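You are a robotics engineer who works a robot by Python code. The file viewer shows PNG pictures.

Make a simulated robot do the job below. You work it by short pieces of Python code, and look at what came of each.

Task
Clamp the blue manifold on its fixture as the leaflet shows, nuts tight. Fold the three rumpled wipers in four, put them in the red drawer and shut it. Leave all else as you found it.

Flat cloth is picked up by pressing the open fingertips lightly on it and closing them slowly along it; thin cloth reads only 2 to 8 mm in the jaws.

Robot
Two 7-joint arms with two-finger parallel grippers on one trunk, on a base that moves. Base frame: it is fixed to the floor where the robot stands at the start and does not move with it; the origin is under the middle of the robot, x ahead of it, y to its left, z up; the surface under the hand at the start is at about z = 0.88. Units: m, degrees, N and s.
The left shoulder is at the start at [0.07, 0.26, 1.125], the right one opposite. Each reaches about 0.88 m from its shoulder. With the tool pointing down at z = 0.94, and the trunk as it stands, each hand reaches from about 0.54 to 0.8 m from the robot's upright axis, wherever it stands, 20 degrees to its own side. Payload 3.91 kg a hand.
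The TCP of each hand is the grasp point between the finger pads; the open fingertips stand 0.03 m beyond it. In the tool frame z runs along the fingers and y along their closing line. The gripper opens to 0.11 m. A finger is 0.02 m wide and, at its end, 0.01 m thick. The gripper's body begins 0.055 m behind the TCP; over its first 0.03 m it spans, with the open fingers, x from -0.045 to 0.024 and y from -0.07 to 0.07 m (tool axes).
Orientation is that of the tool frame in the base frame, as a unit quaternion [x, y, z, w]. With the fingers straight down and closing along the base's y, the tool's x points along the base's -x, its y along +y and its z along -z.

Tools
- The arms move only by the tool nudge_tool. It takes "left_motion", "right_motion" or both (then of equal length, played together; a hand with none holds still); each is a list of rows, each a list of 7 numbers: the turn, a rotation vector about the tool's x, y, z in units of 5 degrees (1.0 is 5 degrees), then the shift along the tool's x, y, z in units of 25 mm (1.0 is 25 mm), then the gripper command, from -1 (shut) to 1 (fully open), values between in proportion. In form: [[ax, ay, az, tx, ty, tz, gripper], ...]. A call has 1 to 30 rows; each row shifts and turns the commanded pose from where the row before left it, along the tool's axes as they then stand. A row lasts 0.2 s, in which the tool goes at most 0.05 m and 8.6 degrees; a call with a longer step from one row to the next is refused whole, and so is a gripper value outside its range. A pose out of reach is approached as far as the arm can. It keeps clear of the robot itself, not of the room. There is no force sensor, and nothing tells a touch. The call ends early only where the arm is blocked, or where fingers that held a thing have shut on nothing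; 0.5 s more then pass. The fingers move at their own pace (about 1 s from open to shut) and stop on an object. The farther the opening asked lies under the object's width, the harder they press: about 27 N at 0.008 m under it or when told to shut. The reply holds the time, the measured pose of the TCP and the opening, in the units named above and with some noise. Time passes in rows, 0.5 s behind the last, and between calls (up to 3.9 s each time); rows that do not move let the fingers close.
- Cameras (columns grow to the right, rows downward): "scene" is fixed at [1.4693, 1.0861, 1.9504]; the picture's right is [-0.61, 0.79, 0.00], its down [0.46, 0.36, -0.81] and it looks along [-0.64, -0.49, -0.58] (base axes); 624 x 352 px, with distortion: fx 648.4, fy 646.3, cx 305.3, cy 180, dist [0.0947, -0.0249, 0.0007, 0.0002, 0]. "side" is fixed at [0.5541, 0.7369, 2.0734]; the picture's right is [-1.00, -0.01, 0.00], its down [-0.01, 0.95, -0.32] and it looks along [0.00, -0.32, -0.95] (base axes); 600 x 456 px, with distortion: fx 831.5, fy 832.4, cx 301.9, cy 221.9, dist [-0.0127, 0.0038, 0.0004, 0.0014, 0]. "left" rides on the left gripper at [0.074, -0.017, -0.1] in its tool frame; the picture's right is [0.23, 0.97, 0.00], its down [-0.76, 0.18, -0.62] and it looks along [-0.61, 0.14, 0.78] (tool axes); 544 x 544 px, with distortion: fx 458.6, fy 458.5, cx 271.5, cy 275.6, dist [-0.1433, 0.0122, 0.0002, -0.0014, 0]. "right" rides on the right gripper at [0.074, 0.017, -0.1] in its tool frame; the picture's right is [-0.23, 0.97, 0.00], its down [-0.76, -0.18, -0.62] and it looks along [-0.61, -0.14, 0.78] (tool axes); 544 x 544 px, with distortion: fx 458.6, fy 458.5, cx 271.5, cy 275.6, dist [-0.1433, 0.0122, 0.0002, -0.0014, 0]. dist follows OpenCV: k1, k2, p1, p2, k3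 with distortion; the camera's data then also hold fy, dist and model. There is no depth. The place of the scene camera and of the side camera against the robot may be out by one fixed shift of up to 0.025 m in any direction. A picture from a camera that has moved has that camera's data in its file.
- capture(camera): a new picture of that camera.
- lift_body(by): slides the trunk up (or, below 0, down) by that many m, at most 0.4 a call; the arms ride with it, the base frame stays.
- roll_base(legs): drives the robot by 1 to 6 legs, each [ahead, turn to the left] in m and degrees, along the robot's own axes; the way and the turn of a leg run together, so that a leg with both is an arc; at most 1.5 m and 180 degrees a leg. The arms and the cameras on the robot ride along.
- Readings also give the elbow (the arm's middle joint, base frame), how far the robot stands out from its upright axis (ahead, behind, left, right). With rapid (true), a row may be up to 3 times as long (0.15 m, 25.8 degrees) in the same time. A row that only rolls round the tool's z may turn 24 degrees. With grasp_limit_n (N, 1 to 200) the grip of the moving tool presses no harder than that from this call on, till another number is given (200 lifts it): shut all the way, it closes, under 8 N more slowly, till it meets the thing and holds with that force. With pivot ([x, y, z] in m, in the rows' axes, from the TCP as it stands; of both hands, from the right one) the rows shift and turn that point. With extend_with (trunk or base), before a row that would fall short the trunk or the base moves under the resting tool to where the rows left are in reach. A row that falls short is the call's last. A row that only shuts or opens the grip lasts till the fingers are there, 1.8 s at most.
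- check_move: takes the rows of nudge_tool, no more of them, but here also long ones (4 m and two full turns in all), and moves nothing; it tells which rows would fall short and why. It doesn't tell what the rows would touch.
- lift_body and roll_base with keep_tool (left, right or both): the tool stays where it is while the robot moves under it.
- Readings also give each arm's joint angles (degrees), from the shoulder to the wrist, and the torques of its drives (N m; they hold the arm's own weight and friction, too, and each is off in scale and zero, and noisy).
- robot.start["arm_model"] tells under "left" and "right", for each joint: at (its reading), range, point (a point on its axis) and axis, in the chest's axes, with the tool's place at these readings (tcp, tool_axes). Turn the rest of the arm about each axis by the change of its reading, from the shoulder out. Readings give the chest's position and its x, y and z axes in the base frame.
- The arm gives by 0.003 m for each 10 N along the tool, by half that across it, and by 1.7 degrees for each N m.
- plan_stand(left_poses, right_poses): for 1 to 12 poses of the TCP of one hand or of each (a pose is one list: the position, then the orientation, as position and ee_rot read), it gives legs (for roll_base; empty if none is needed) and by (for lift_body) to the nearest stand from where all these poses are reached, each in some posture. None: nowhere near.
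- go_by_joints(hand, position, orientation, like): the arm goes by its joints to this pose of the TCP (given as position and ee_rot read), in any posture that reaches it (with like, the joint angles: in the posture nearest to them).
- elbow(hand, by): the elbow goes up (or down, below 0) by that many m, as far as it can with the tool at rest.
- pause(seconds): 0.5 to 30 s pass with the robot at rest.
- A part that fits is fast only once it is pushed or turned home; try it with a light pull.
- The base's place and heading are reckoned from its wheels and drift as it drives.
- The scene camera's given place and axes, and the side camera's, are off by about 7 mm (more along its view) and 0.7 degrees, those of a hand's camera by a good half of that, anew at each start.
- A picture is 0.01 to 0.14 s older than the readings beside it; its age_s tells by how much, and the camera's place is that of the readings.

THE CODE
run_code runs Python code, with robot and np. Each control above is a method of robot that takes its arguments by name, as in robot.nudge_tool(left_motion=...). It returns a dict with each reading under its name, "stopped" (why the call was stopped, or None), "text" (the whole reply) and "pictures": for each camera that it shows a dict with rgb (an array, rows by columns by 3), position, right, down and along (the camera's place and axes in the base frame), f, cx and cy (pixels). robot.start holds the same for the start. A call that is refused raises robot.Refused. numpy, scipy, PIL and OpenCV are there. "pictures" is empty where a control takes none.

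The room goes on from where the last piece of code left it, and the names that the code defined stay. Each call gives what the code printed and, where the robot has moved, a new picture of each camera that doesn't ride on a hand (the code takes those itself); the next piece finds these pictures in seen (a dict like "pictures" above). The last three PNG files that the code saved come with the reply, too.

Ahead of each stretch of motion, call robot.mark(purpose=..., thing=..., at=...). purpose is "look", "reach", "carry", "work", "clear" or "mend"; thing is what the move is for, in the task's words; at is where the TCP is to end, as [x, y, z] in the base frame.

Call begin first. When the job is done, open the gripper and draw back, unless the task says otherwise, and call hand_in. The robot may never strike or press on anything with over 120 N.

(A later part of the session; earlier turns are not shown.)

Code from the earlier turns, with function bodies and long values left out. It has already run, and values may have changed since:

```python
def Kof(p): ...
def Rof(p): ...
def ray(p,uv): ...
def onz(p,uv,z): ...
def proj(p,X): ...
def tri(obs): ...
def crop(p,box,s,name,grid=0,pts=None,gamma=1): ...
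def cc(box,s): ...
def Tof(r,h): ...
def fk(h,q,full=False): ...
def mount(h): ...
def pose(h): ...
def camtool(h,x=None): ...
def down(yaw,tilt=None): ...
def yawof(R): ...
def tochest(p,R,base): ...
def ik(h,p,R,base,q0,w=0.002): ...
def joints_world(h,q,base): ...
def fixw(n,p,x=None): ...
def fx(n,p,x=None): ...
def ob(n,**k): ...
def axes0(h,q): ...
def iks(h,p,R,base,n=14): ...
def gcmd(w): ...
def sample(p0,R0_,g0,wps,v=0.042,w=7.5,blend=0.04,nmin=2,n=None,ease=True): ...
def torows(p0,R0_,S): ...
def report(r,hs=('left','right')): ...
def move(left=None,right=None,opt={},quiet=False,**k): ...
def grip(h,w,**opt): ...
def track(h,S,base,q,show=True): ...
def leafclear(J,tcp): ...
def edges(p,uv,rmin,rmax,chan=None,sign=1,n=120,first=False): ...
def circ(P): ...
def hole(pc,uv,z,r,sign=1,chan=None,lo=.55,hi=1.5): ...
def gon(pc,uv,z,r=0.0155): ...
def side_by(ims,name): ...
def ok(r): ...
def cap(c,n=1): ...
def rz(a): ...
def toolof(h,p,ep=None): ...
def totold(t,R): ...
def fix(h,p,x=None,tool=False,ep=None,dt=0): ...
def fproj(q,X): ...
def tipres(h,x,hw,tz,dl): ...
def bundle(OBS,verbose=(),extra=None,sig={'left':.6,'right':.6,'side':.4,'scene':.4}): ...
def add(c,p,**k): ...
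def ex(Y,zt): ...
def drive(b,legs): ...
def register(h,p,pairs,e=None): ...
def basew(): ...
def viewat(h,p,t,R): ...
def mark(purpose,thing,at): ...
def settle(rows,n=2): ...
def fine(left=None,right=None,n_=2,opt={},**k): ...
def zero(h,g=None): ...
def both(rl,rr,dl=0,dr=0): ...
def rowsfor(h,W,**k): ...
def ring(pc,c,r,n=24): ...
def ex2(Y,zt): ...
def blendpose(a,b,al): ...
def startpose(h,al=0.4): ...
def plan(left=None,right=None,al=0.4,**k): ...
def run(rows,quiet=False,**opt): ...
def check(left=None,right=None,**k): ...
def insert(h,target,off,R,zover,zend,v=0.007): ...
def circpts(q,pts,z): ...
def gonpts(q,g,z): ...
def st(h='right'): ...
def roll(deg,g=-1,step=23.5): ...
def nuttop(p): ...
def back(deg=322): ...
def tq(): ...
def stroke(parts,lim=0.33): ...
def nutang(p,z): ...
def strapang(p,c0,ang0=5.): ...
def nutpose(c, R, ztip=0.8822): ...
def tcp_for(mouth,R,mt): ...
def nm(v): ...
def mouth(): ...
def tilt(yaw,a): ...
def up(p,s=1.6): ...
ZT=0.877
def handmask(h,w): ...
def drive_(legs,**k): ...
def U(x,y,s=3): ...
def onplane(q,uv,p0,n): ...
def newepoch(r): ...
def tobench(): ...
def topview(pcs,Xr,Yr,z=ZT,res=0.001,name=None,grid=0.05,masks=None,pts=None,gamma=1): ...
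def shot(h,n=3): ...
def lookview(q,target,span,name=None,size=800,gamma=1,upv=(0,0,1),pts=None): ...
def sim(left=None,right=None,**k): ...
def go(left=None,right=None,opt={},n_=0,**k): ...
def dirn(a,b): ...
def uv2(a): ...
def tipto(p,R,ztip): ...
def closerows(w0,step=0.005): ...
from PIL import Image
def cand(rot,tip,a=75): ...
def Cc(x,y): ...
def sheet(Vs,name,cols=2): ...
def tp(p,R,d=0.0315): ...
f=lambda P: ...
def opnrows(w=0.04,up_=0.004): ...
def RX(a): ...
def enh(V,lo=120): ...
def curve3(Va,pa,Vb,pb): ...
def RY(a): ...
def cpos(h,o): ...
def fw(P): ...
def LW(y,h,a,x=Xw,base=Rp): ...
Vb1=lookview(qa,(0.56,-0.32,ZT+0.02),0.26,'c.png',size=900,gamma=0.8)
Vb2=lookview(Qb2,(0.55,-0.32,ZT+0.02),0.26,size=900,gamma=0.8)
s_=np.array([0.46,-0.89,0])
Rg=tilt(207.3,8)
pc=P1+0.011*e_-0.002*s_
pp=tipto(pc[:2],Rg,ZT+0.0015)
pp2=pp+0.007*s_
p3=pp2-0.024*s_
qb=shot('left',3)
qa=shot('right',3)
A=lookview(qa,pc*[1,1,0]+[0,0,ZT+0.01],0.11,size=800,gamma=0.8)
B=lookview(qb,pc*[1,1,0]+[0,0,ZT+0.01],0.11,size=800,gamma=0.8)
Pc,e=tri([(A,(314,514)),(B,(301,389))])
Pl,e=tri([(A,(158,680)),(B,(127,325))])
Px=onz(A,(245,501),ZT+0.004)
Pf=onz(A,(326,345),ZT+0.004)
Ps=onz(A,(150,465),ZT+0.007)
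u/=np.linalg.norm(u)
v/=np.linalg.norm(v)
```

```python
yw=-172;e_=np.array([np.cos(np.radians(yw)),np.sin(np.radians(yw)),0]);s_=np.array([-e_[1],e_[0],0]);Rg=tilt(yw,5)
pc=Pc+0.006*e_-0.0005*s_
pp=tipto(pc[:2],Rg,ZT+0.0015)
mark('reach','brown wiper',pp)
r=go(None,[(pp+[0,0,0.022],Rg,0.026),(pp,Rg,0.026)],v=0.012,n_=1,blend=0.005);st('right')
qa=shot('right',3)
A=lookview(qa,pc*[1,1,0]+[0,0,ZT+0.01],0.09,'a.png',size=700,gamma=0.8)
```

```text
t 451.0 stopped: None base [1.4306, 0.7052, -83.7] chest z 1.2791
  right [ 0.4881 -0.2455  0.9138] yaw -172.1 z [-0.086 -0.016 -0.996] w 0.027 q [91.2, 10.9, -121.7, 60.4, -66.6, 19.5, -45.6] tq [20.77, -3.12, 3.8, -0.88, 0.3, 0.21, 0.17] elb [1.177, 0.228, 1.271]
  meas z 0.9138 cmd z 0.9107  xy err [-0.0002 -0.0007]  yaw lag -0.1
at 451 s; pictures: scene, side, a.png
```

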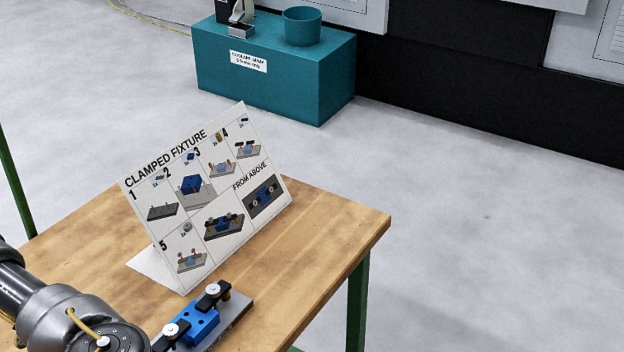

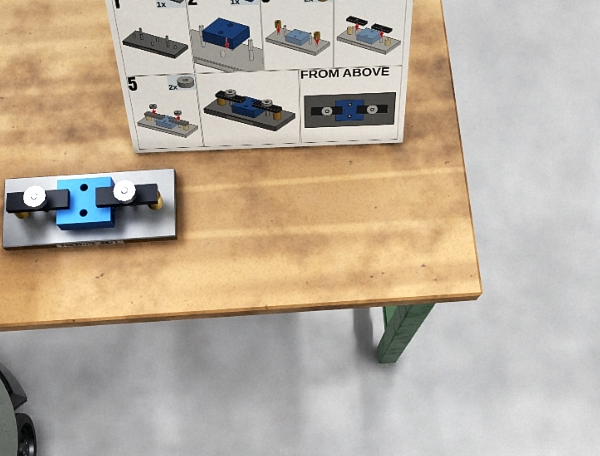

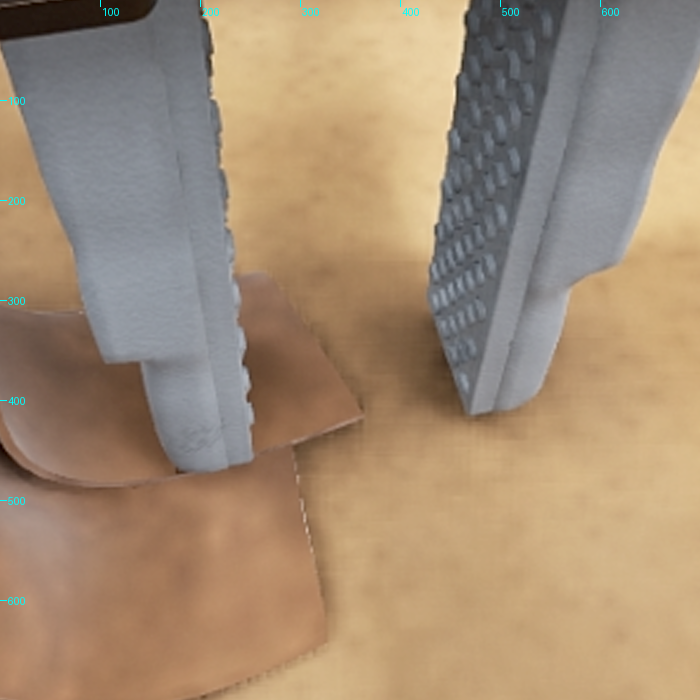

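```python
def sweeprows(w0,sgn,step=0.005,frac=1.0):
    ws=list(np.arange(w0-step,0.0119,-step));rows=[];wp=w0
    for w in ws: rows.append([0,0,0,0,sgn*frac*(wp-w)/2/0.025,0,gcmd(w)]);wp=w
    rem=(wp-0.003)/2*frac
    return rows+[[0,0,0,0,sgn*rem/2/0.025,0,-1]]*2+[[0,0,0,0,0,0,-1]]
run({'right':sweeprows(0.026,+1)})
qa=shot('right',3);qb=shot('left',3)
sheet([lookview(qa,pc*[1,1,0]+[0,-0.01,ZT+0.01],0.08,size=700,gamma=0.8),lookview(qb,pc*[1,1,0]+[0,0,ZT+0.01],0.10,size=700,gamma=0.8)],'a.png')
```

```text
t 452.2 stopped: None base [1.4306, 0.7052, -83.7] chest z 1.2789
  right [ 0.4901 -0.2555  0.9135] yaw -172.2 z [-0.083 -0.012 -0.996] w 0.0 q [91.3, 12.2, -121.7, 60.9, -66.2, 19.4, -46.2] tq [21.33, -0.49, 3.35, -1.45, -0.28, -0.34, 0.15] elb [1.169, 0.228, 1.271]
at 452 s; pictures: scene, side, a.png
```

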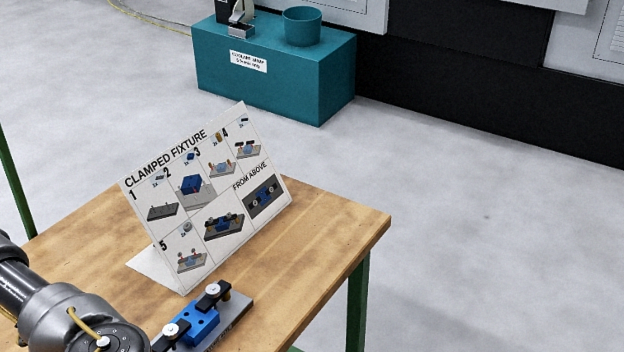

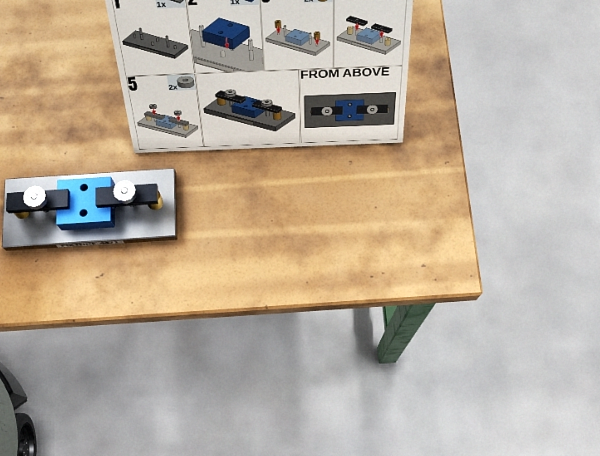

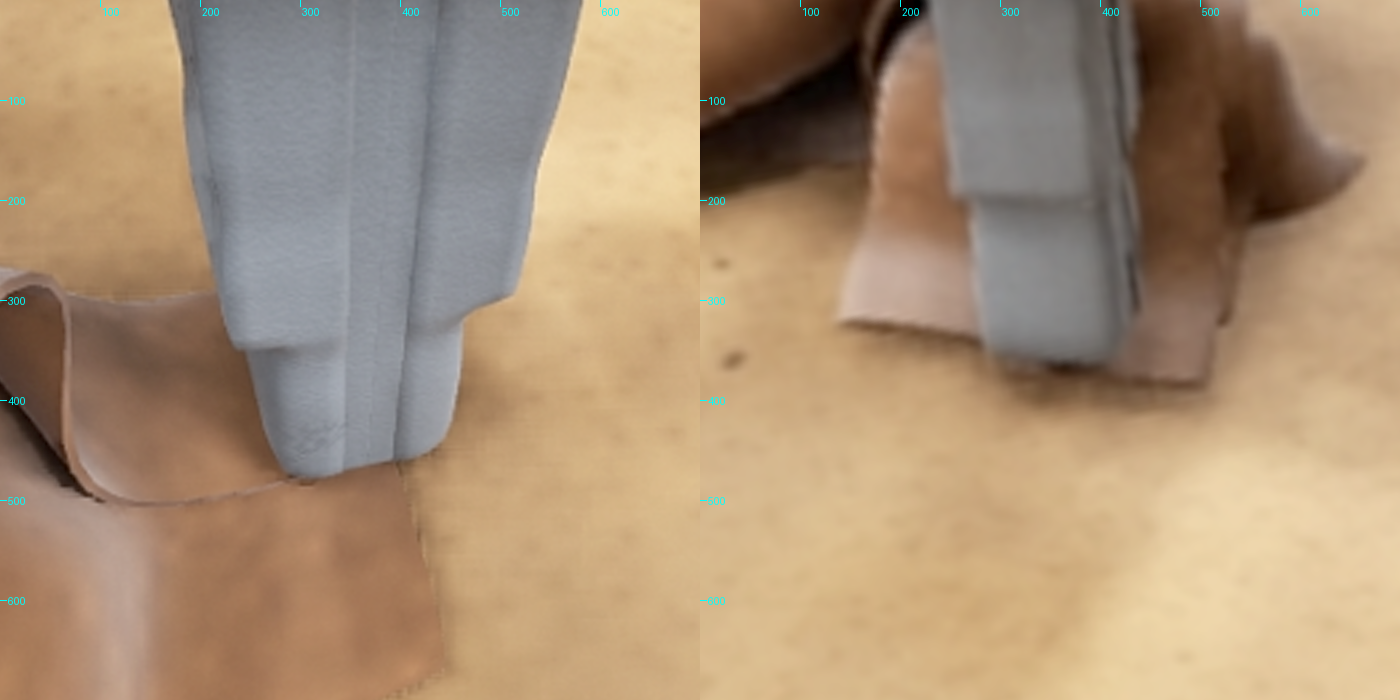

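```python
mark('mend','brown wiper',(0.55,-0.27,1.0))
Rn=tilt(-180,-15)
r=go(None,[(pose('right')[0]+[0,0,0.03],Rg,0.02),((0.57,-0.27,1.0),Rn,0.05)],v=0.035,al=0,blend=0.02)
qa=shot('right',4);qb=shot('left',4)
A=lookview(qa,(0.60,-0.28,ZT+0.01),0.2,size=800,gamma=0.8);B=lookview(qb,(0.60,-0.28,ZT+0.01),0.2,size=800,gamma=0.8)
sheet([A,B],'a.png')
print(tri([(Vb2,(108,555)),(Vb1,(420,267))]),onz(Vb2,(108,555),ZT+0.003),onz(Vb2,(160,612),ZT+0.003))
```

```text
t 453.8 stopped: None base [1.4306, 0.7052, -83.7] chest z 1.2789
  right [ 0.5706 -0.2707  1.0001] yaw 180.0 z [ 0.261  0.005 -0.965] w 0.0502 q [98.4, 17.8, -116.6, 65.6, -61.1, 5.7, -38.8] tq [25.66, -1.95, 6.2, -1.86, 0.49, -0.38, 0.11] elb [1.133, 0.234, 1.319]
(array([ 0.6219, -0.251 ,  0.8828]), [0.0001, 0.0001]) [ 0.6243 -0.2532  0.88  ] [ 0.5978 -0.2415  0.88  ]
at 454 s; pictures: scene, side, a.png
```

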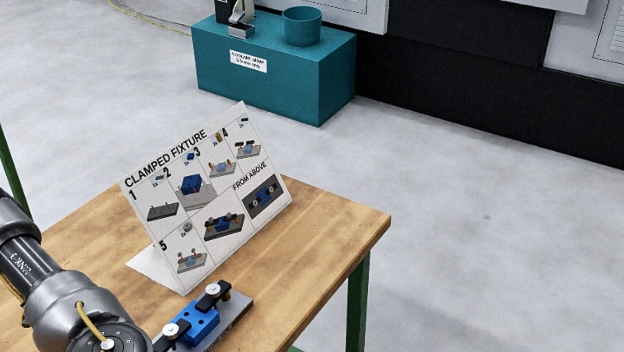

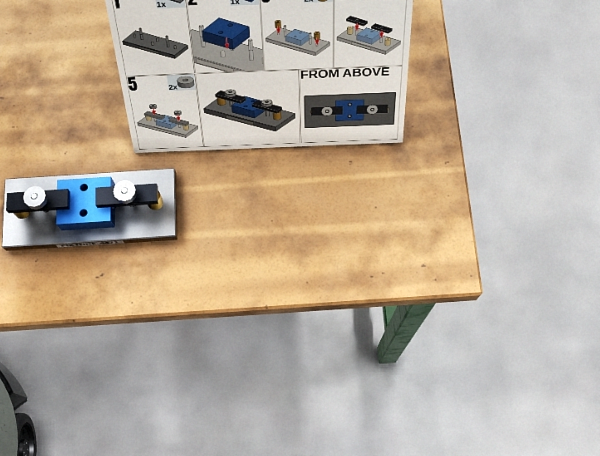

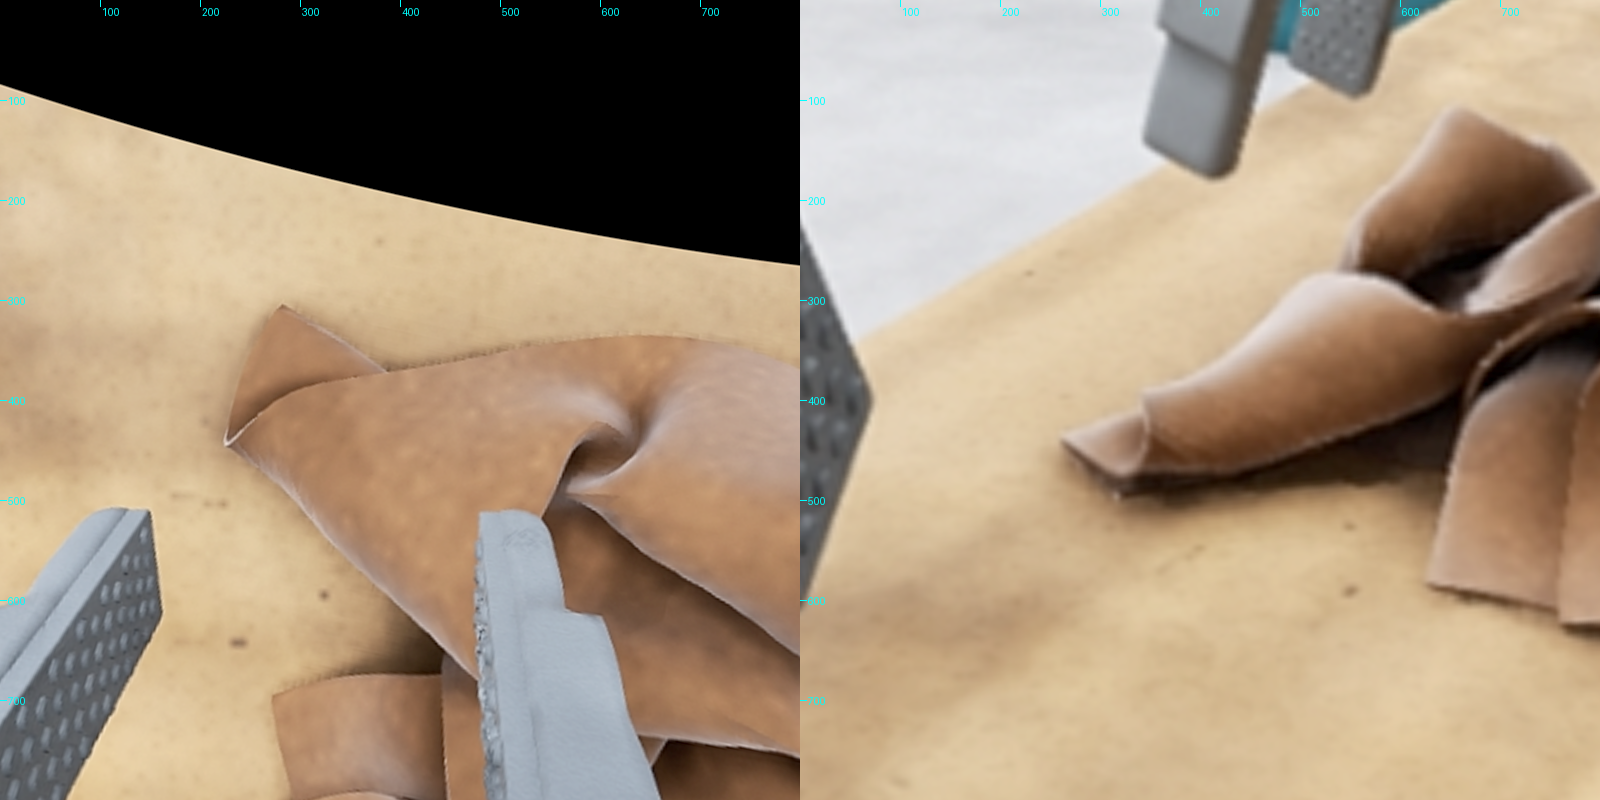

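```python
A=lookview(qa,(0.505,-0.265,ZT+0.008),0.09,size=800,gamma=0.8);B=lookview(qb,(0.505,-0.265,ZT+0.008),0.09,size=800,gamma=0.8)
sheet([A,B],'a.png')
```

```text
at 454 s; pictures: a.png
```

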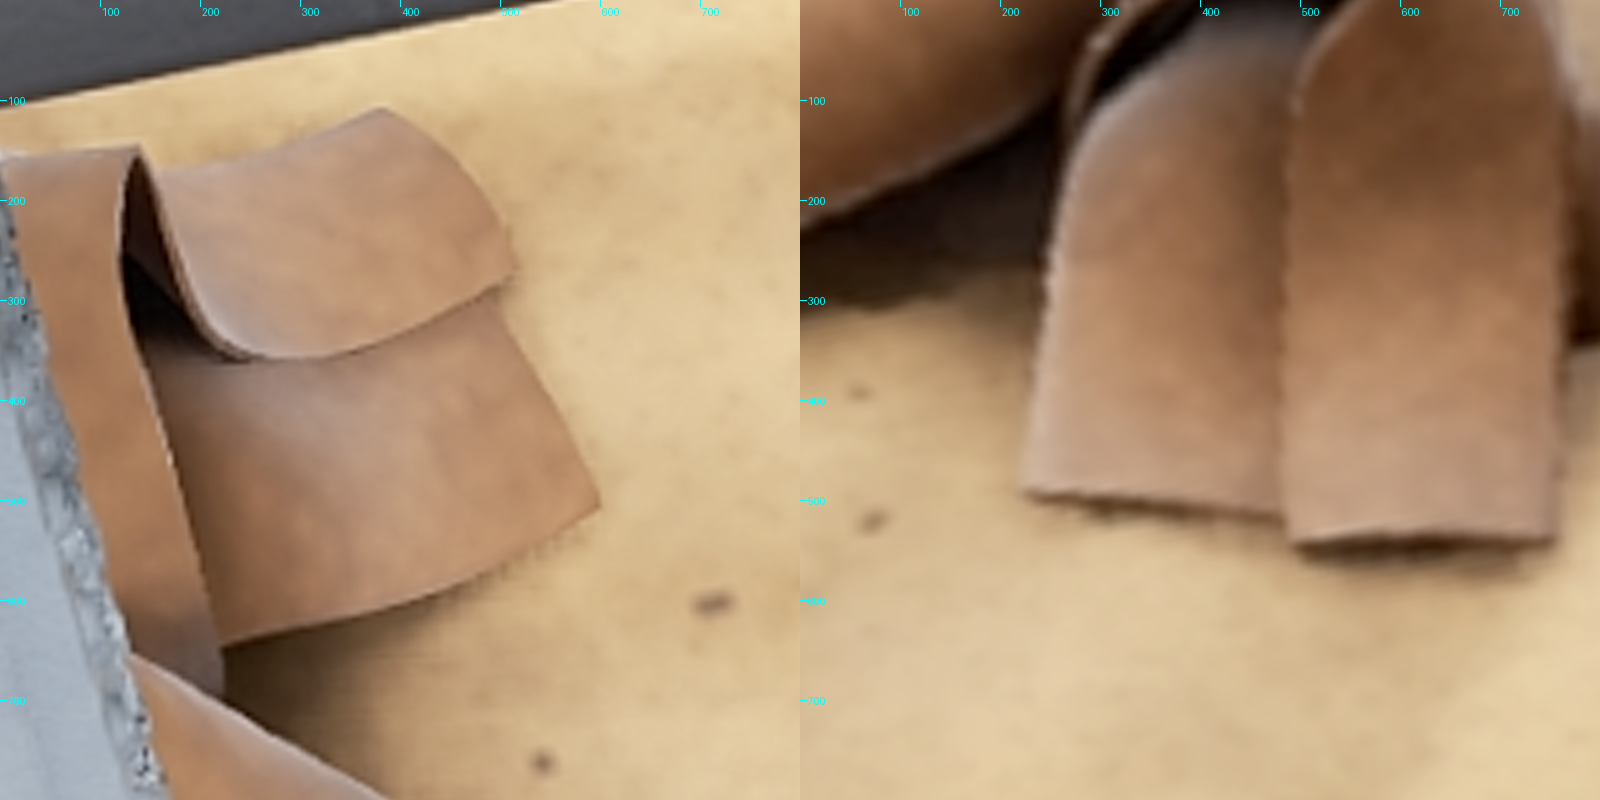

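```python
Pl,e=tri([(A,(600,505)),(B,(224,492))]);print(Pl,e)
Px,e=tri([(A,(487,300)),(B,(482,520))]);print(Px,e)
yw=-174;e_=np.array([np.cos(np.radians(yw)),np.sin(np.radians(yw)),0]);s_=np.array([-e_[1],e_[0],0]);Rg=tilt(yw,3)
pc=Pl+0.0095*e_+0.006*s_
pp=tipto(pc[:2],Rg,ZT+0.001)
mark('reach','brown wiper',pp)
r=go(None,[(pp+[0,0,0.045],Rg,0.032),(pp,Rg,0.032)],v=0.016,n_=1,blend=0.015);st('right')
qa=shot('right',3)
A=lookview(qa,pc*[1,1,0]+[0,0,ZT+0.01],0.09,'a.png',size=700,gamma=0.8)
```

```text
[ 0.5195 -0.2462  0.88  ] [0.0012, 0.0012]
[ 0.4909 -0.252   0.88  ] [0.0011, 0.0011]
t 456.0 stopped: None base [1.4306, 0.7052, -83.7] chest z 1.279
  right [ 0.5119 -0.2527  0.9123] yaw -174.2 z [-0.049 -0.008 -0.999] w 0.0333 q [90.0, 9.7, -121.5, 53.6, -66.2, 20.0, -48.1] tq [22.5, -2.77, 3.69, -1.77, 0.2, -0.04, 0.09] elb [1.185, 0.229, 1.263]
  meas z 0.9123 cmd z 0.9100  xy err [-0.0004  0.0003]  yaw lag -0.2
at 456 s; pictures: scene, side, a.png
```

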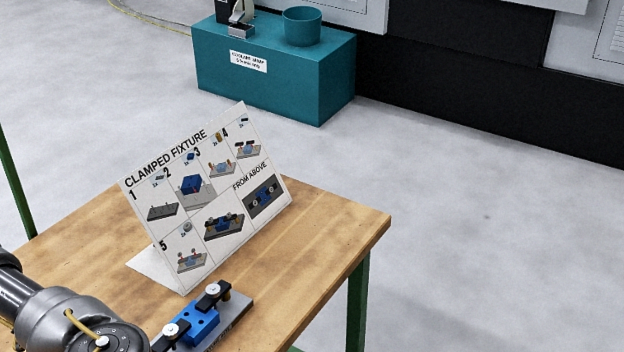

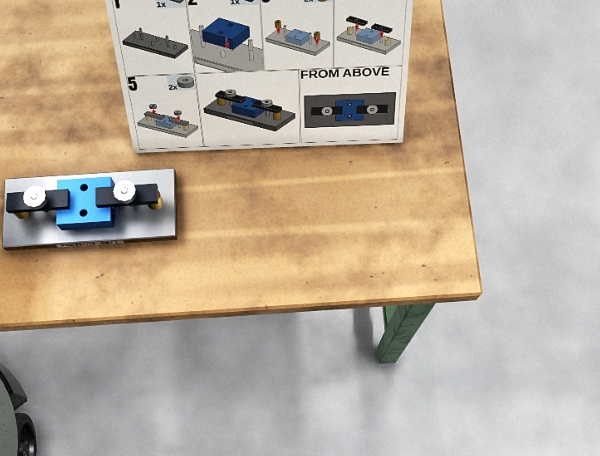

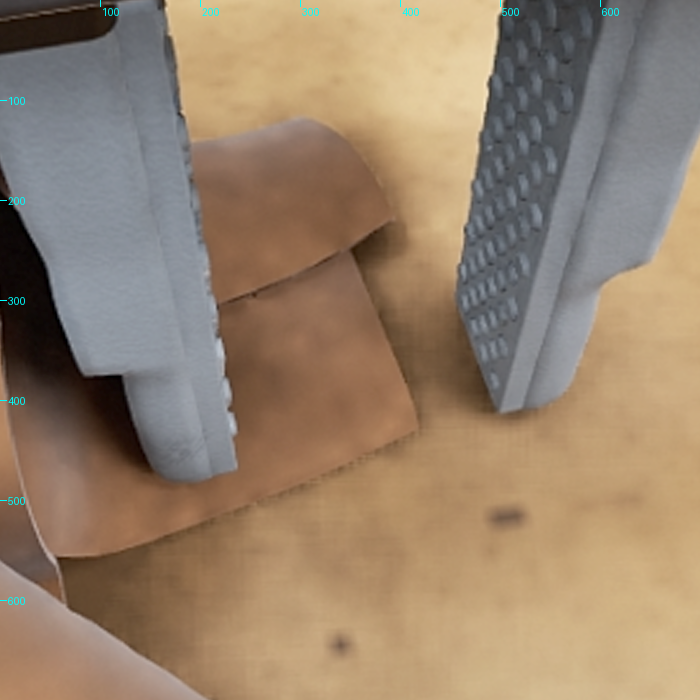

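```python
def closerows(w0,step=0.005):
    ws=list(np.arange(w0-step,0.0119,-step))+[0,0,0];return [[0,0,0,0,0,0.012*(-1)**i,gcmd(w)] for i,w in enumerate(ws)]+[[0,0,0,0,0,0,-1]]
run({'right':closerows(0.032,0.004)})
qa=shot('right',3);qb=shot('left',3)
sheet([lookview(qa,pc*[1,1,0]+[0,0,ZT+0.01],0.08,size=700,gamma=0.8),lookview(qb,pc*[1,1,0]+[0,0,ZT+0.01],0.10,size=700,gamma=0.8)],'a.png')
```

```text
t 463.7 stopped: None base [1.4306, 0.7052, -83.7] chest z 1.2789
  right [ 0.5121 -0.2525  0.9123] yaw -173.9 z [-0.046 -0.009 -0.999] w 0.0032 q [90.1, 9.9, -121.4, 54.0, -66.1, 19.7, -48.1] tq [23.21, -1.92, 4.03, -1.44, 0.26, -0.2, 0.11] elb [1.184, 0.229, 1.263]
at 464 s; pictures: scene, side, a.png
```

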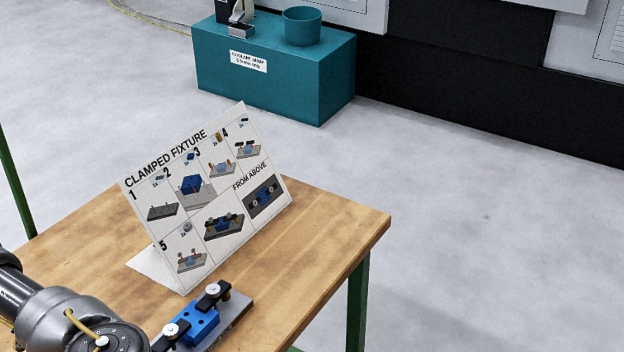

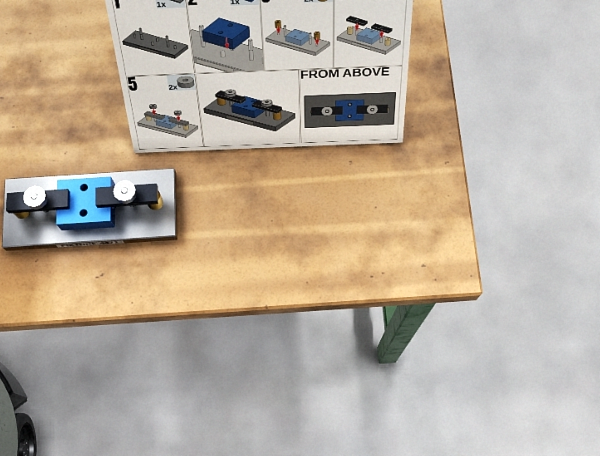

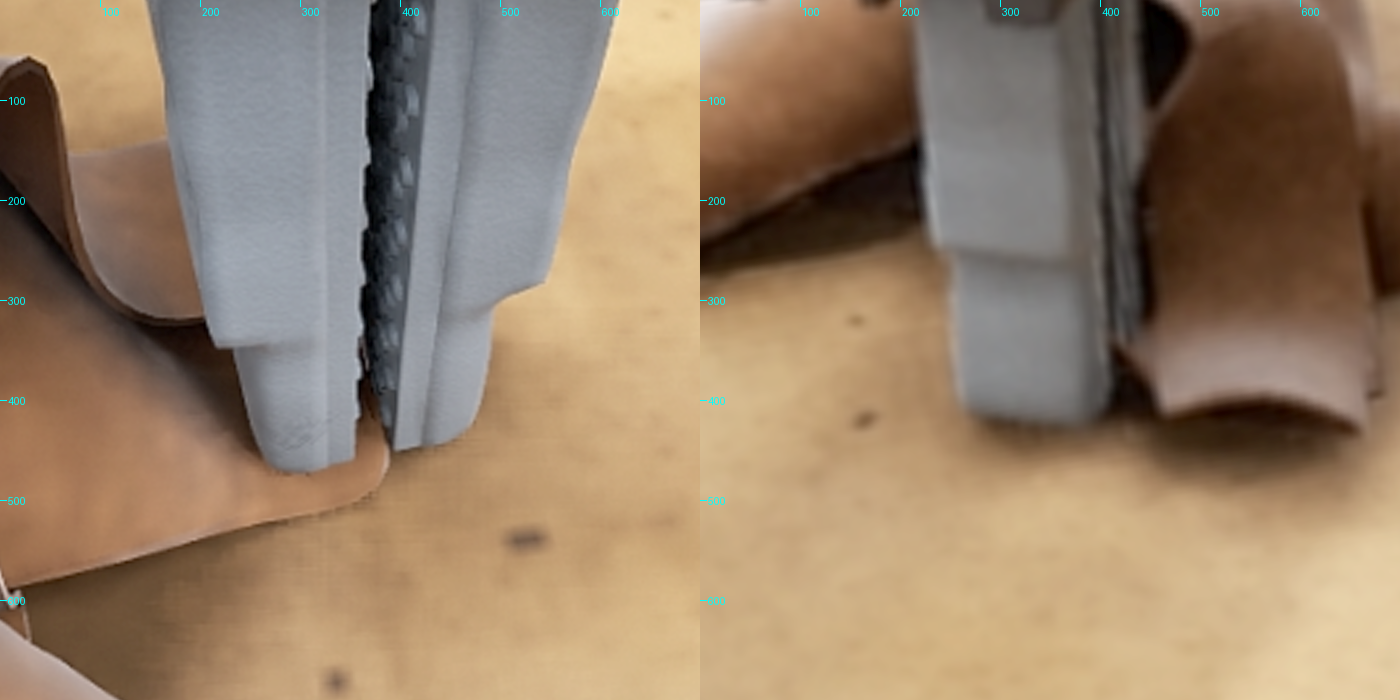

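```python
Rt=RY(-10)@tilt(90,-5)
WR=[(pp+[0,0,0.06],Rg,0),((0.50,-0.27,1.15),RY(-6)@tilt(145,0),0),((0.41,-0.22,1.365),Rt,0)]
WL=[((0.32,0.09,1.19),tilt(-72,45),0.09)]
sim(WL,WR,v=0.035)
mark('work','brown wiper',WR[-1][0])
r=go(WL,WR,v=0.032,al=0)
robot.pause(seconds=2.5)
qb=shot('left',1);qa=shot('right',1)
sheet([up(qb,1.6),up(qa,1.6)],'a.png')
```

```text
left 17 rows; end q [102.  53. -82. 132. -53.   8. 107.] max err 0.00 elbow [0.19 0.49 1.34]
right 17 rows; end q [ 145.   10. -121.   82.  -84.   45.   60.] max err 0.00 elbow [ 0.17 -0.35  1.58]
t 467.6 stopped: None base [1.4306, 0.7052, -83.7] chest z 1.2795
  left [0.3214 0.0907 1.1901] yaw -72.0 z [ 0.21  -0.674 -0.708] w 0.0911 q [101.4, 52.6, -81.4, 131.6, -53.4, 8.3, 106.0] tq [14.68, -3.07, 6.21, -3.24, 1.28, -0.18, -0.12] elb [2.006, 0.448, 1.334]
  right [ 0.4104 -0.219   1.3653] yaw 89.1 z [ 0.173 -0.092 -0.981] w 0.002 q [149.1, 8.3, -128.3, 83.9, -75.1, 49.0, 63.7] tq [16.81, -1.02, 2.94, -5.55, 0.01, -0.24, 0.1] elb [1.174, 0.395, 1.594]
at 472 s; pictures: scene, side, a.png
```

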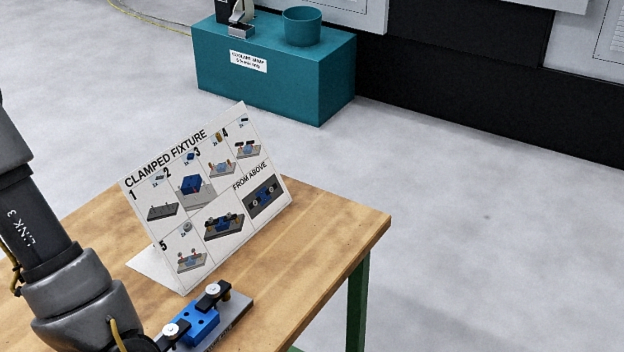

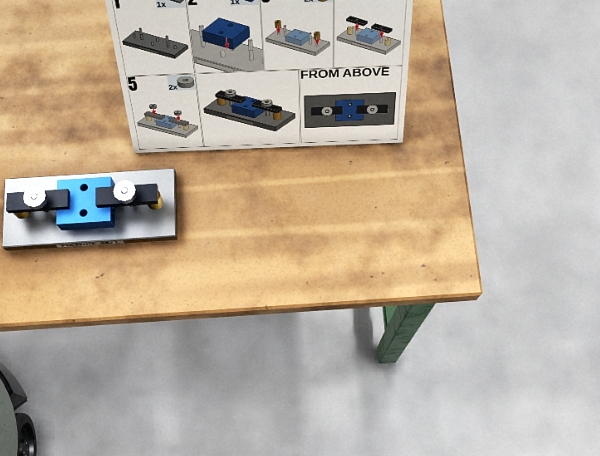

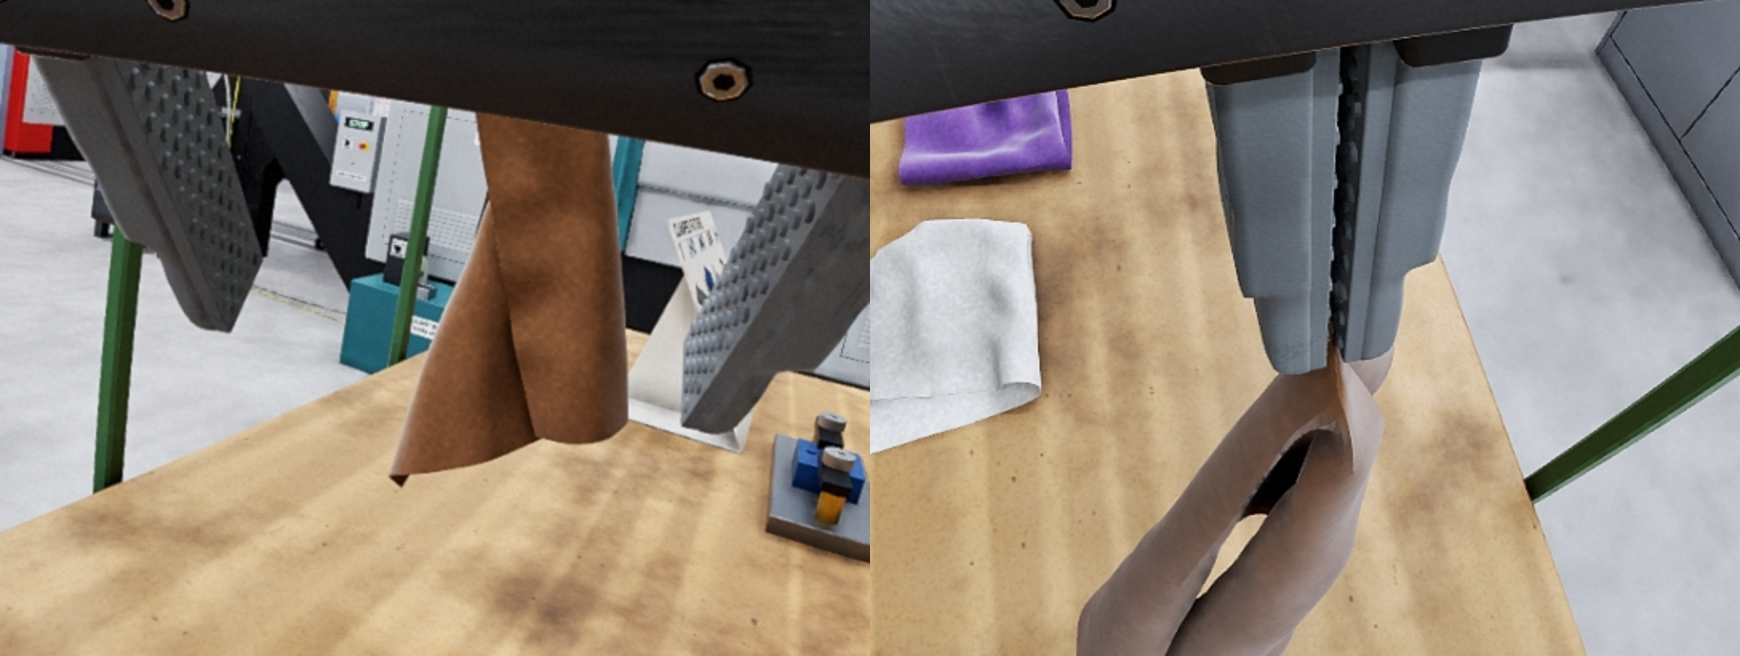

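```python
qb=shot('left',3);qa=shot('right',3)
A=lookview(qa,(0.41,-0.235,1.25),0.16,size=850,gamma=0.75);B=lookview(qb,(0.42,-0.22,1.10),0.32,size=850,gamma=0.7)
sheet([A,B],'a.png')
Image.fromarray((255*(qa['rgb'][:330,:][::-1,::-1]/255.)**0.75).astype(np.uint8)).resize((1360,825),Image.BICUBIC).save('b.png')
```

```text
at 472 s; pictures: a.png, b.png
```

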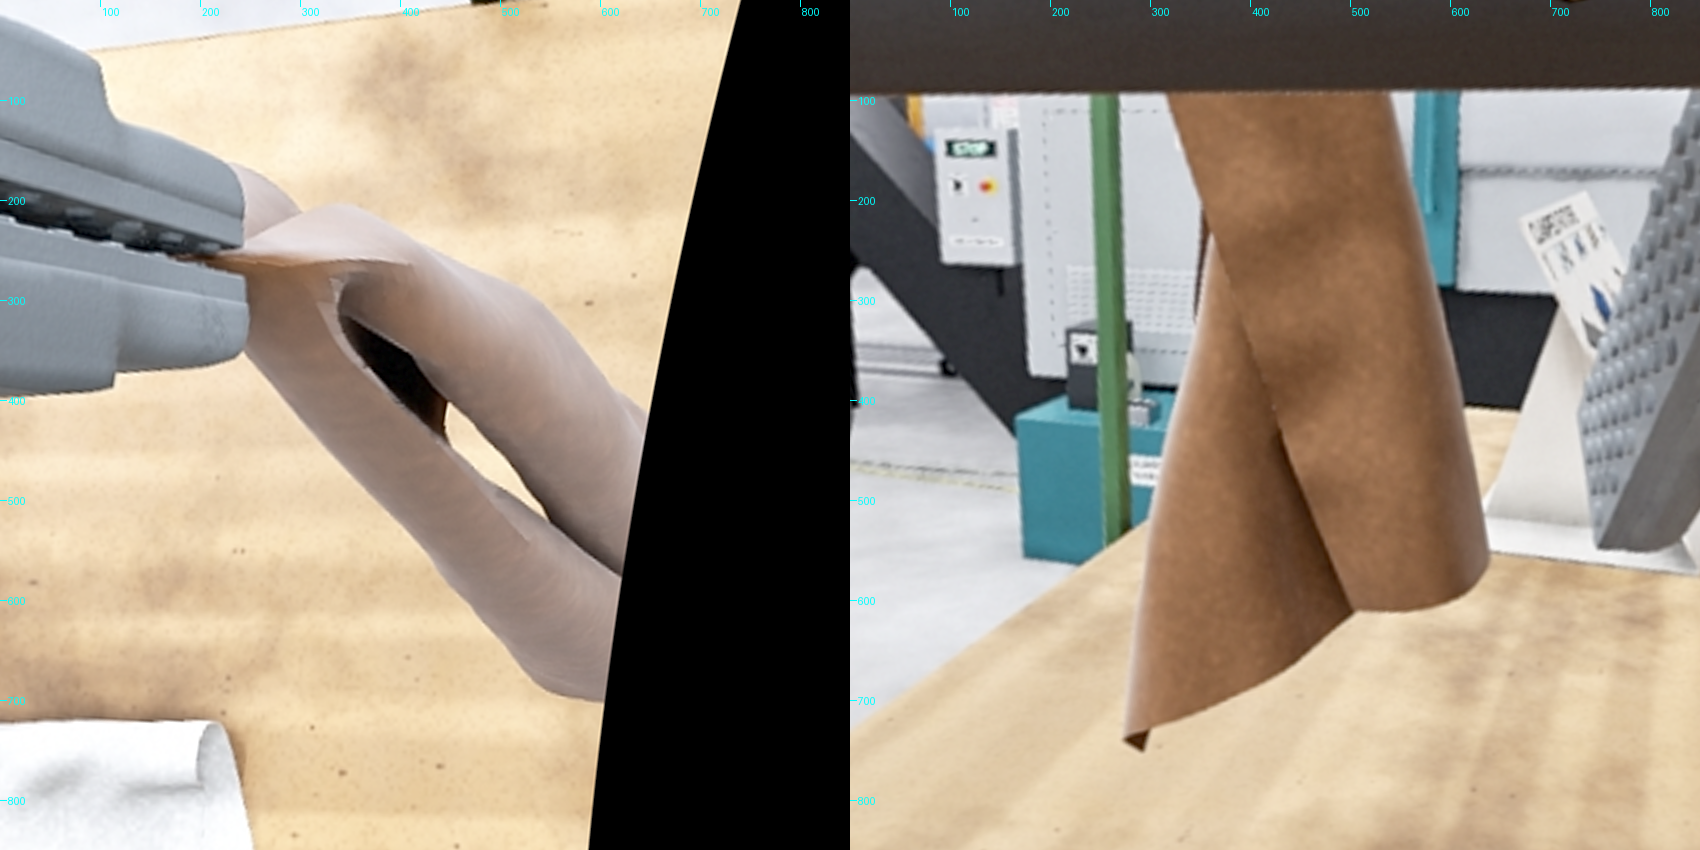

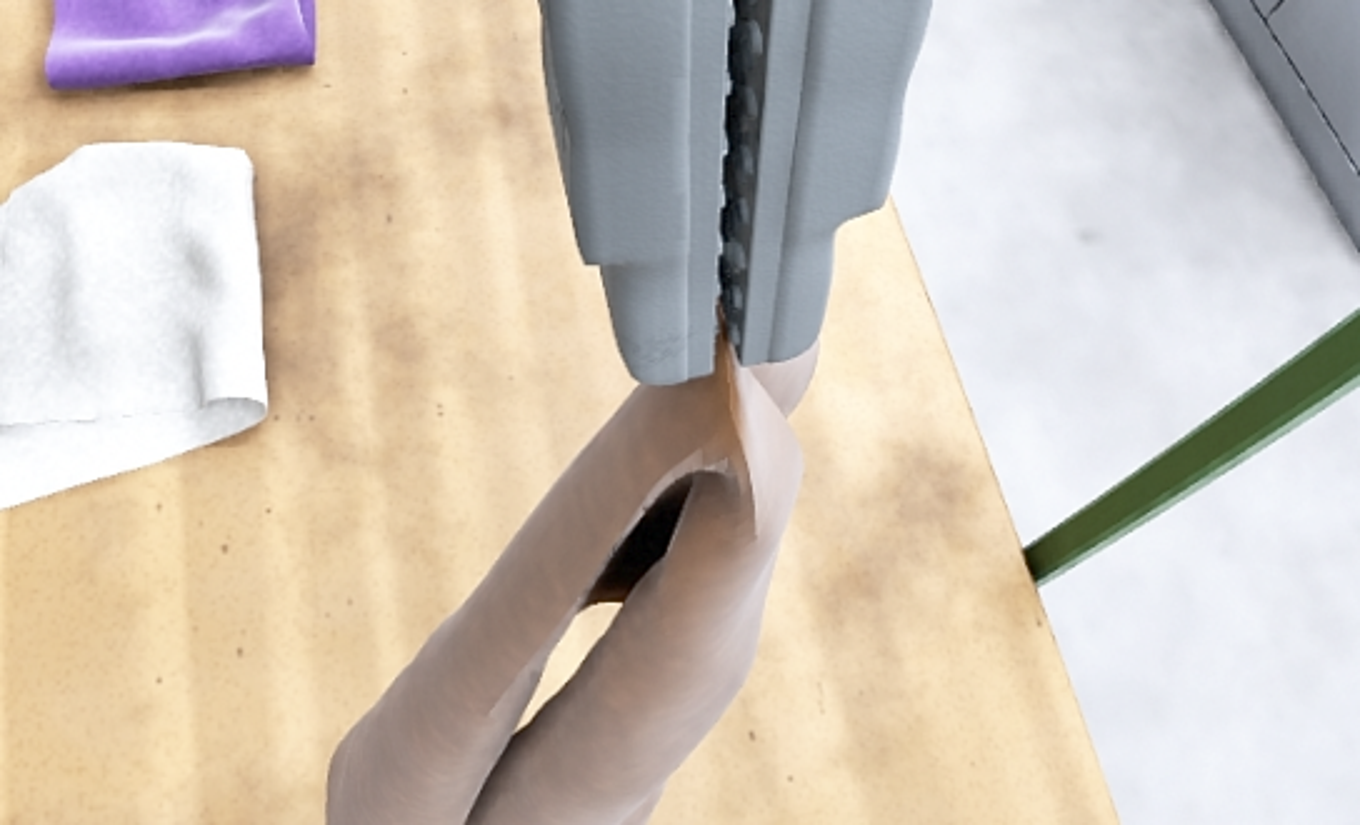

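```python
tR,RR=pose('right');tip=tR+RR[:,2]*0.027
R2=rz(np.radians(115))@RR;t2=tip+[0,0.01,0]-R2[:,2]*0.027
WR=[(t2,R2,0)];WL=[((0.325,0.08,1.16),tilt(-71,60),0.08)]
sim(WL,WR)
mark('work','brown wiper',t2)
r=go(WL,WR,w=7.5)
robot.pause(seconds=2.5)
qb=shot('left',1);qa=shot('right',1)
sheet([up(qb,1.6),up(qa,1.6)],'a.png')
```

```text
left 17 rows; end q [ 86.  59. -81. 134. -36.  -2.  94.] max err 0.00 elbow [0.16 0.51 1.27]
right 17 rows; end q [ 152.   11. -144.   84.  -40.   67.  -35.] max err 0.00 elbow [ 0.14 -0.37  1.6 ]
t 476.4 stopped: None base [1.4306, 0.7052, -83.7] chest z 1.2795
  left [0.3262 0.0804 1.16  ] yaw -71.3 z [ 0.281 -0.817 -0.504] w 0.0792 q [87.0, 58.5, -81.8, 133.6, -35.5, -1.5, 93.9] tq [13.11, -0.74, 6.05, -1.18, 1.88, -0.2, -0.14] elb [2.028, 0.475, 1.272]
  right [ 0.4157 -0.2175  1.3654] yaw -156.1 z [ 0.012  0.197 -0.98 ] w 0.002 q [146.6, 13.7, -131.4, 79.3, -64.1, 62.7, -49.5] tq [17.75, -1.67, 3.97, -5.44, 0.46, -0.11, 0.09] elb [1.139, 0.379, 1.58]
at 480 s; pictures: scene, side, a.png
```

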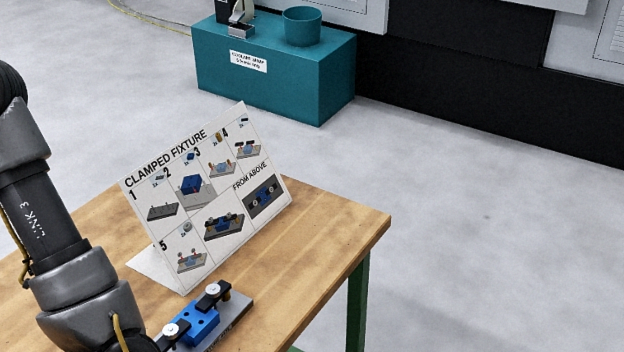

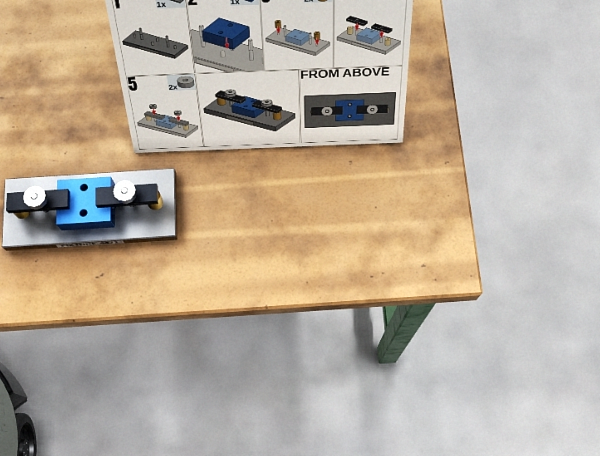

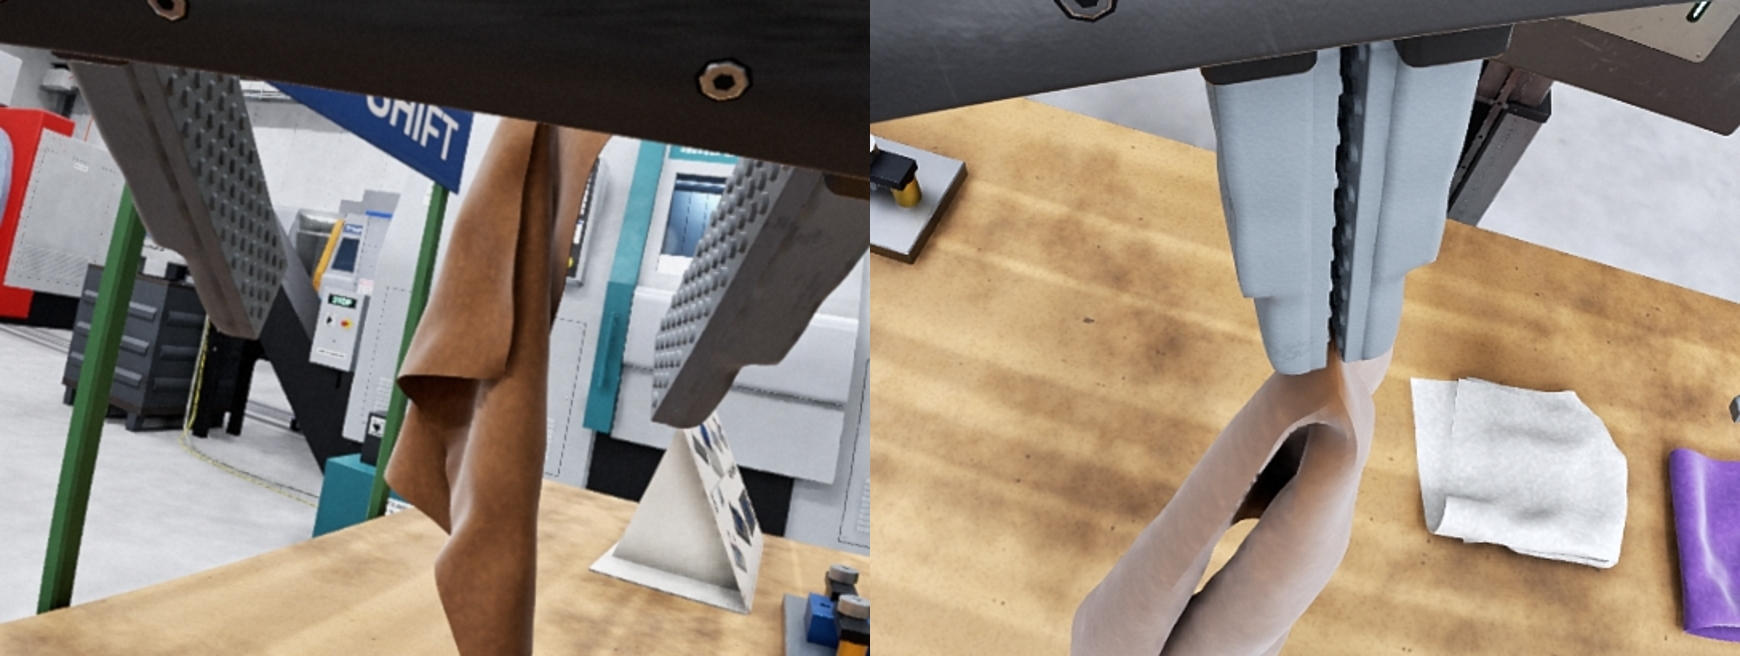

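```python
qb=shot('left',3);qa=shot('right',3);Qh=qb
B=lookview(qb,(0.42,-0.21,1.14),0.30,'a.png',size=1000,gamma=0.65);print(qb['position'])
```

```text
[0.2744 0.1936 1.1474]
at 480 s; pictures: a.png
```

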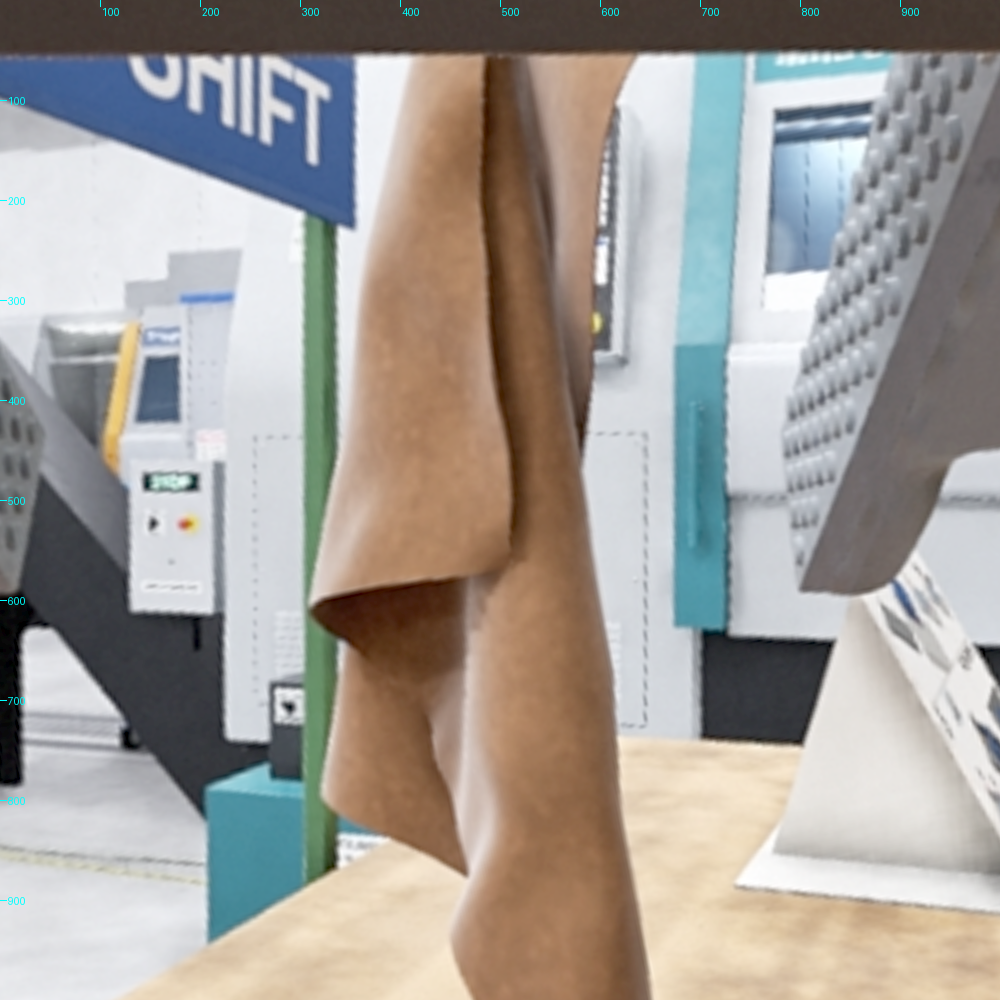

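```python
WL=[((0.30,0.0,1.30),tilt(-68,72),0.07)]
sim(WL)
mark('reach','brown wiper',WL[-1][0])
r=go(WL,v=0.035)
qb=shot('left',3)
B2=lookview(qb,(0.40,-0.21,1.26),0.24,'a.png',size=1000,gamma=0.65);print(qb['position'])
```

```text
left 6 rows; end q [101.  48. -75. 140. -36. -13. 119.] max err 0.00 elbow [0.21 0.47 1.34]
t 482.1 stopped: None base [1.4306, 0.7052, -83.7] chest z 1.2798
  left [0.3002 0.0005 1.3004] yaw -68.1 z [ 0.356 -0.881 -0.313] w 0.0711 q [101.1, 47.4, -74.4, 139.5, -36.2, -12.4, 119.4] tq [14.39, -2.74, 6.0, -4.11, 1.62, -0.48, -0.09] elb [1.985, 0.423, 1.342]
[0.2444 0.1058 1.2623]
at 482 s; pictures: scene, side, a.png
```

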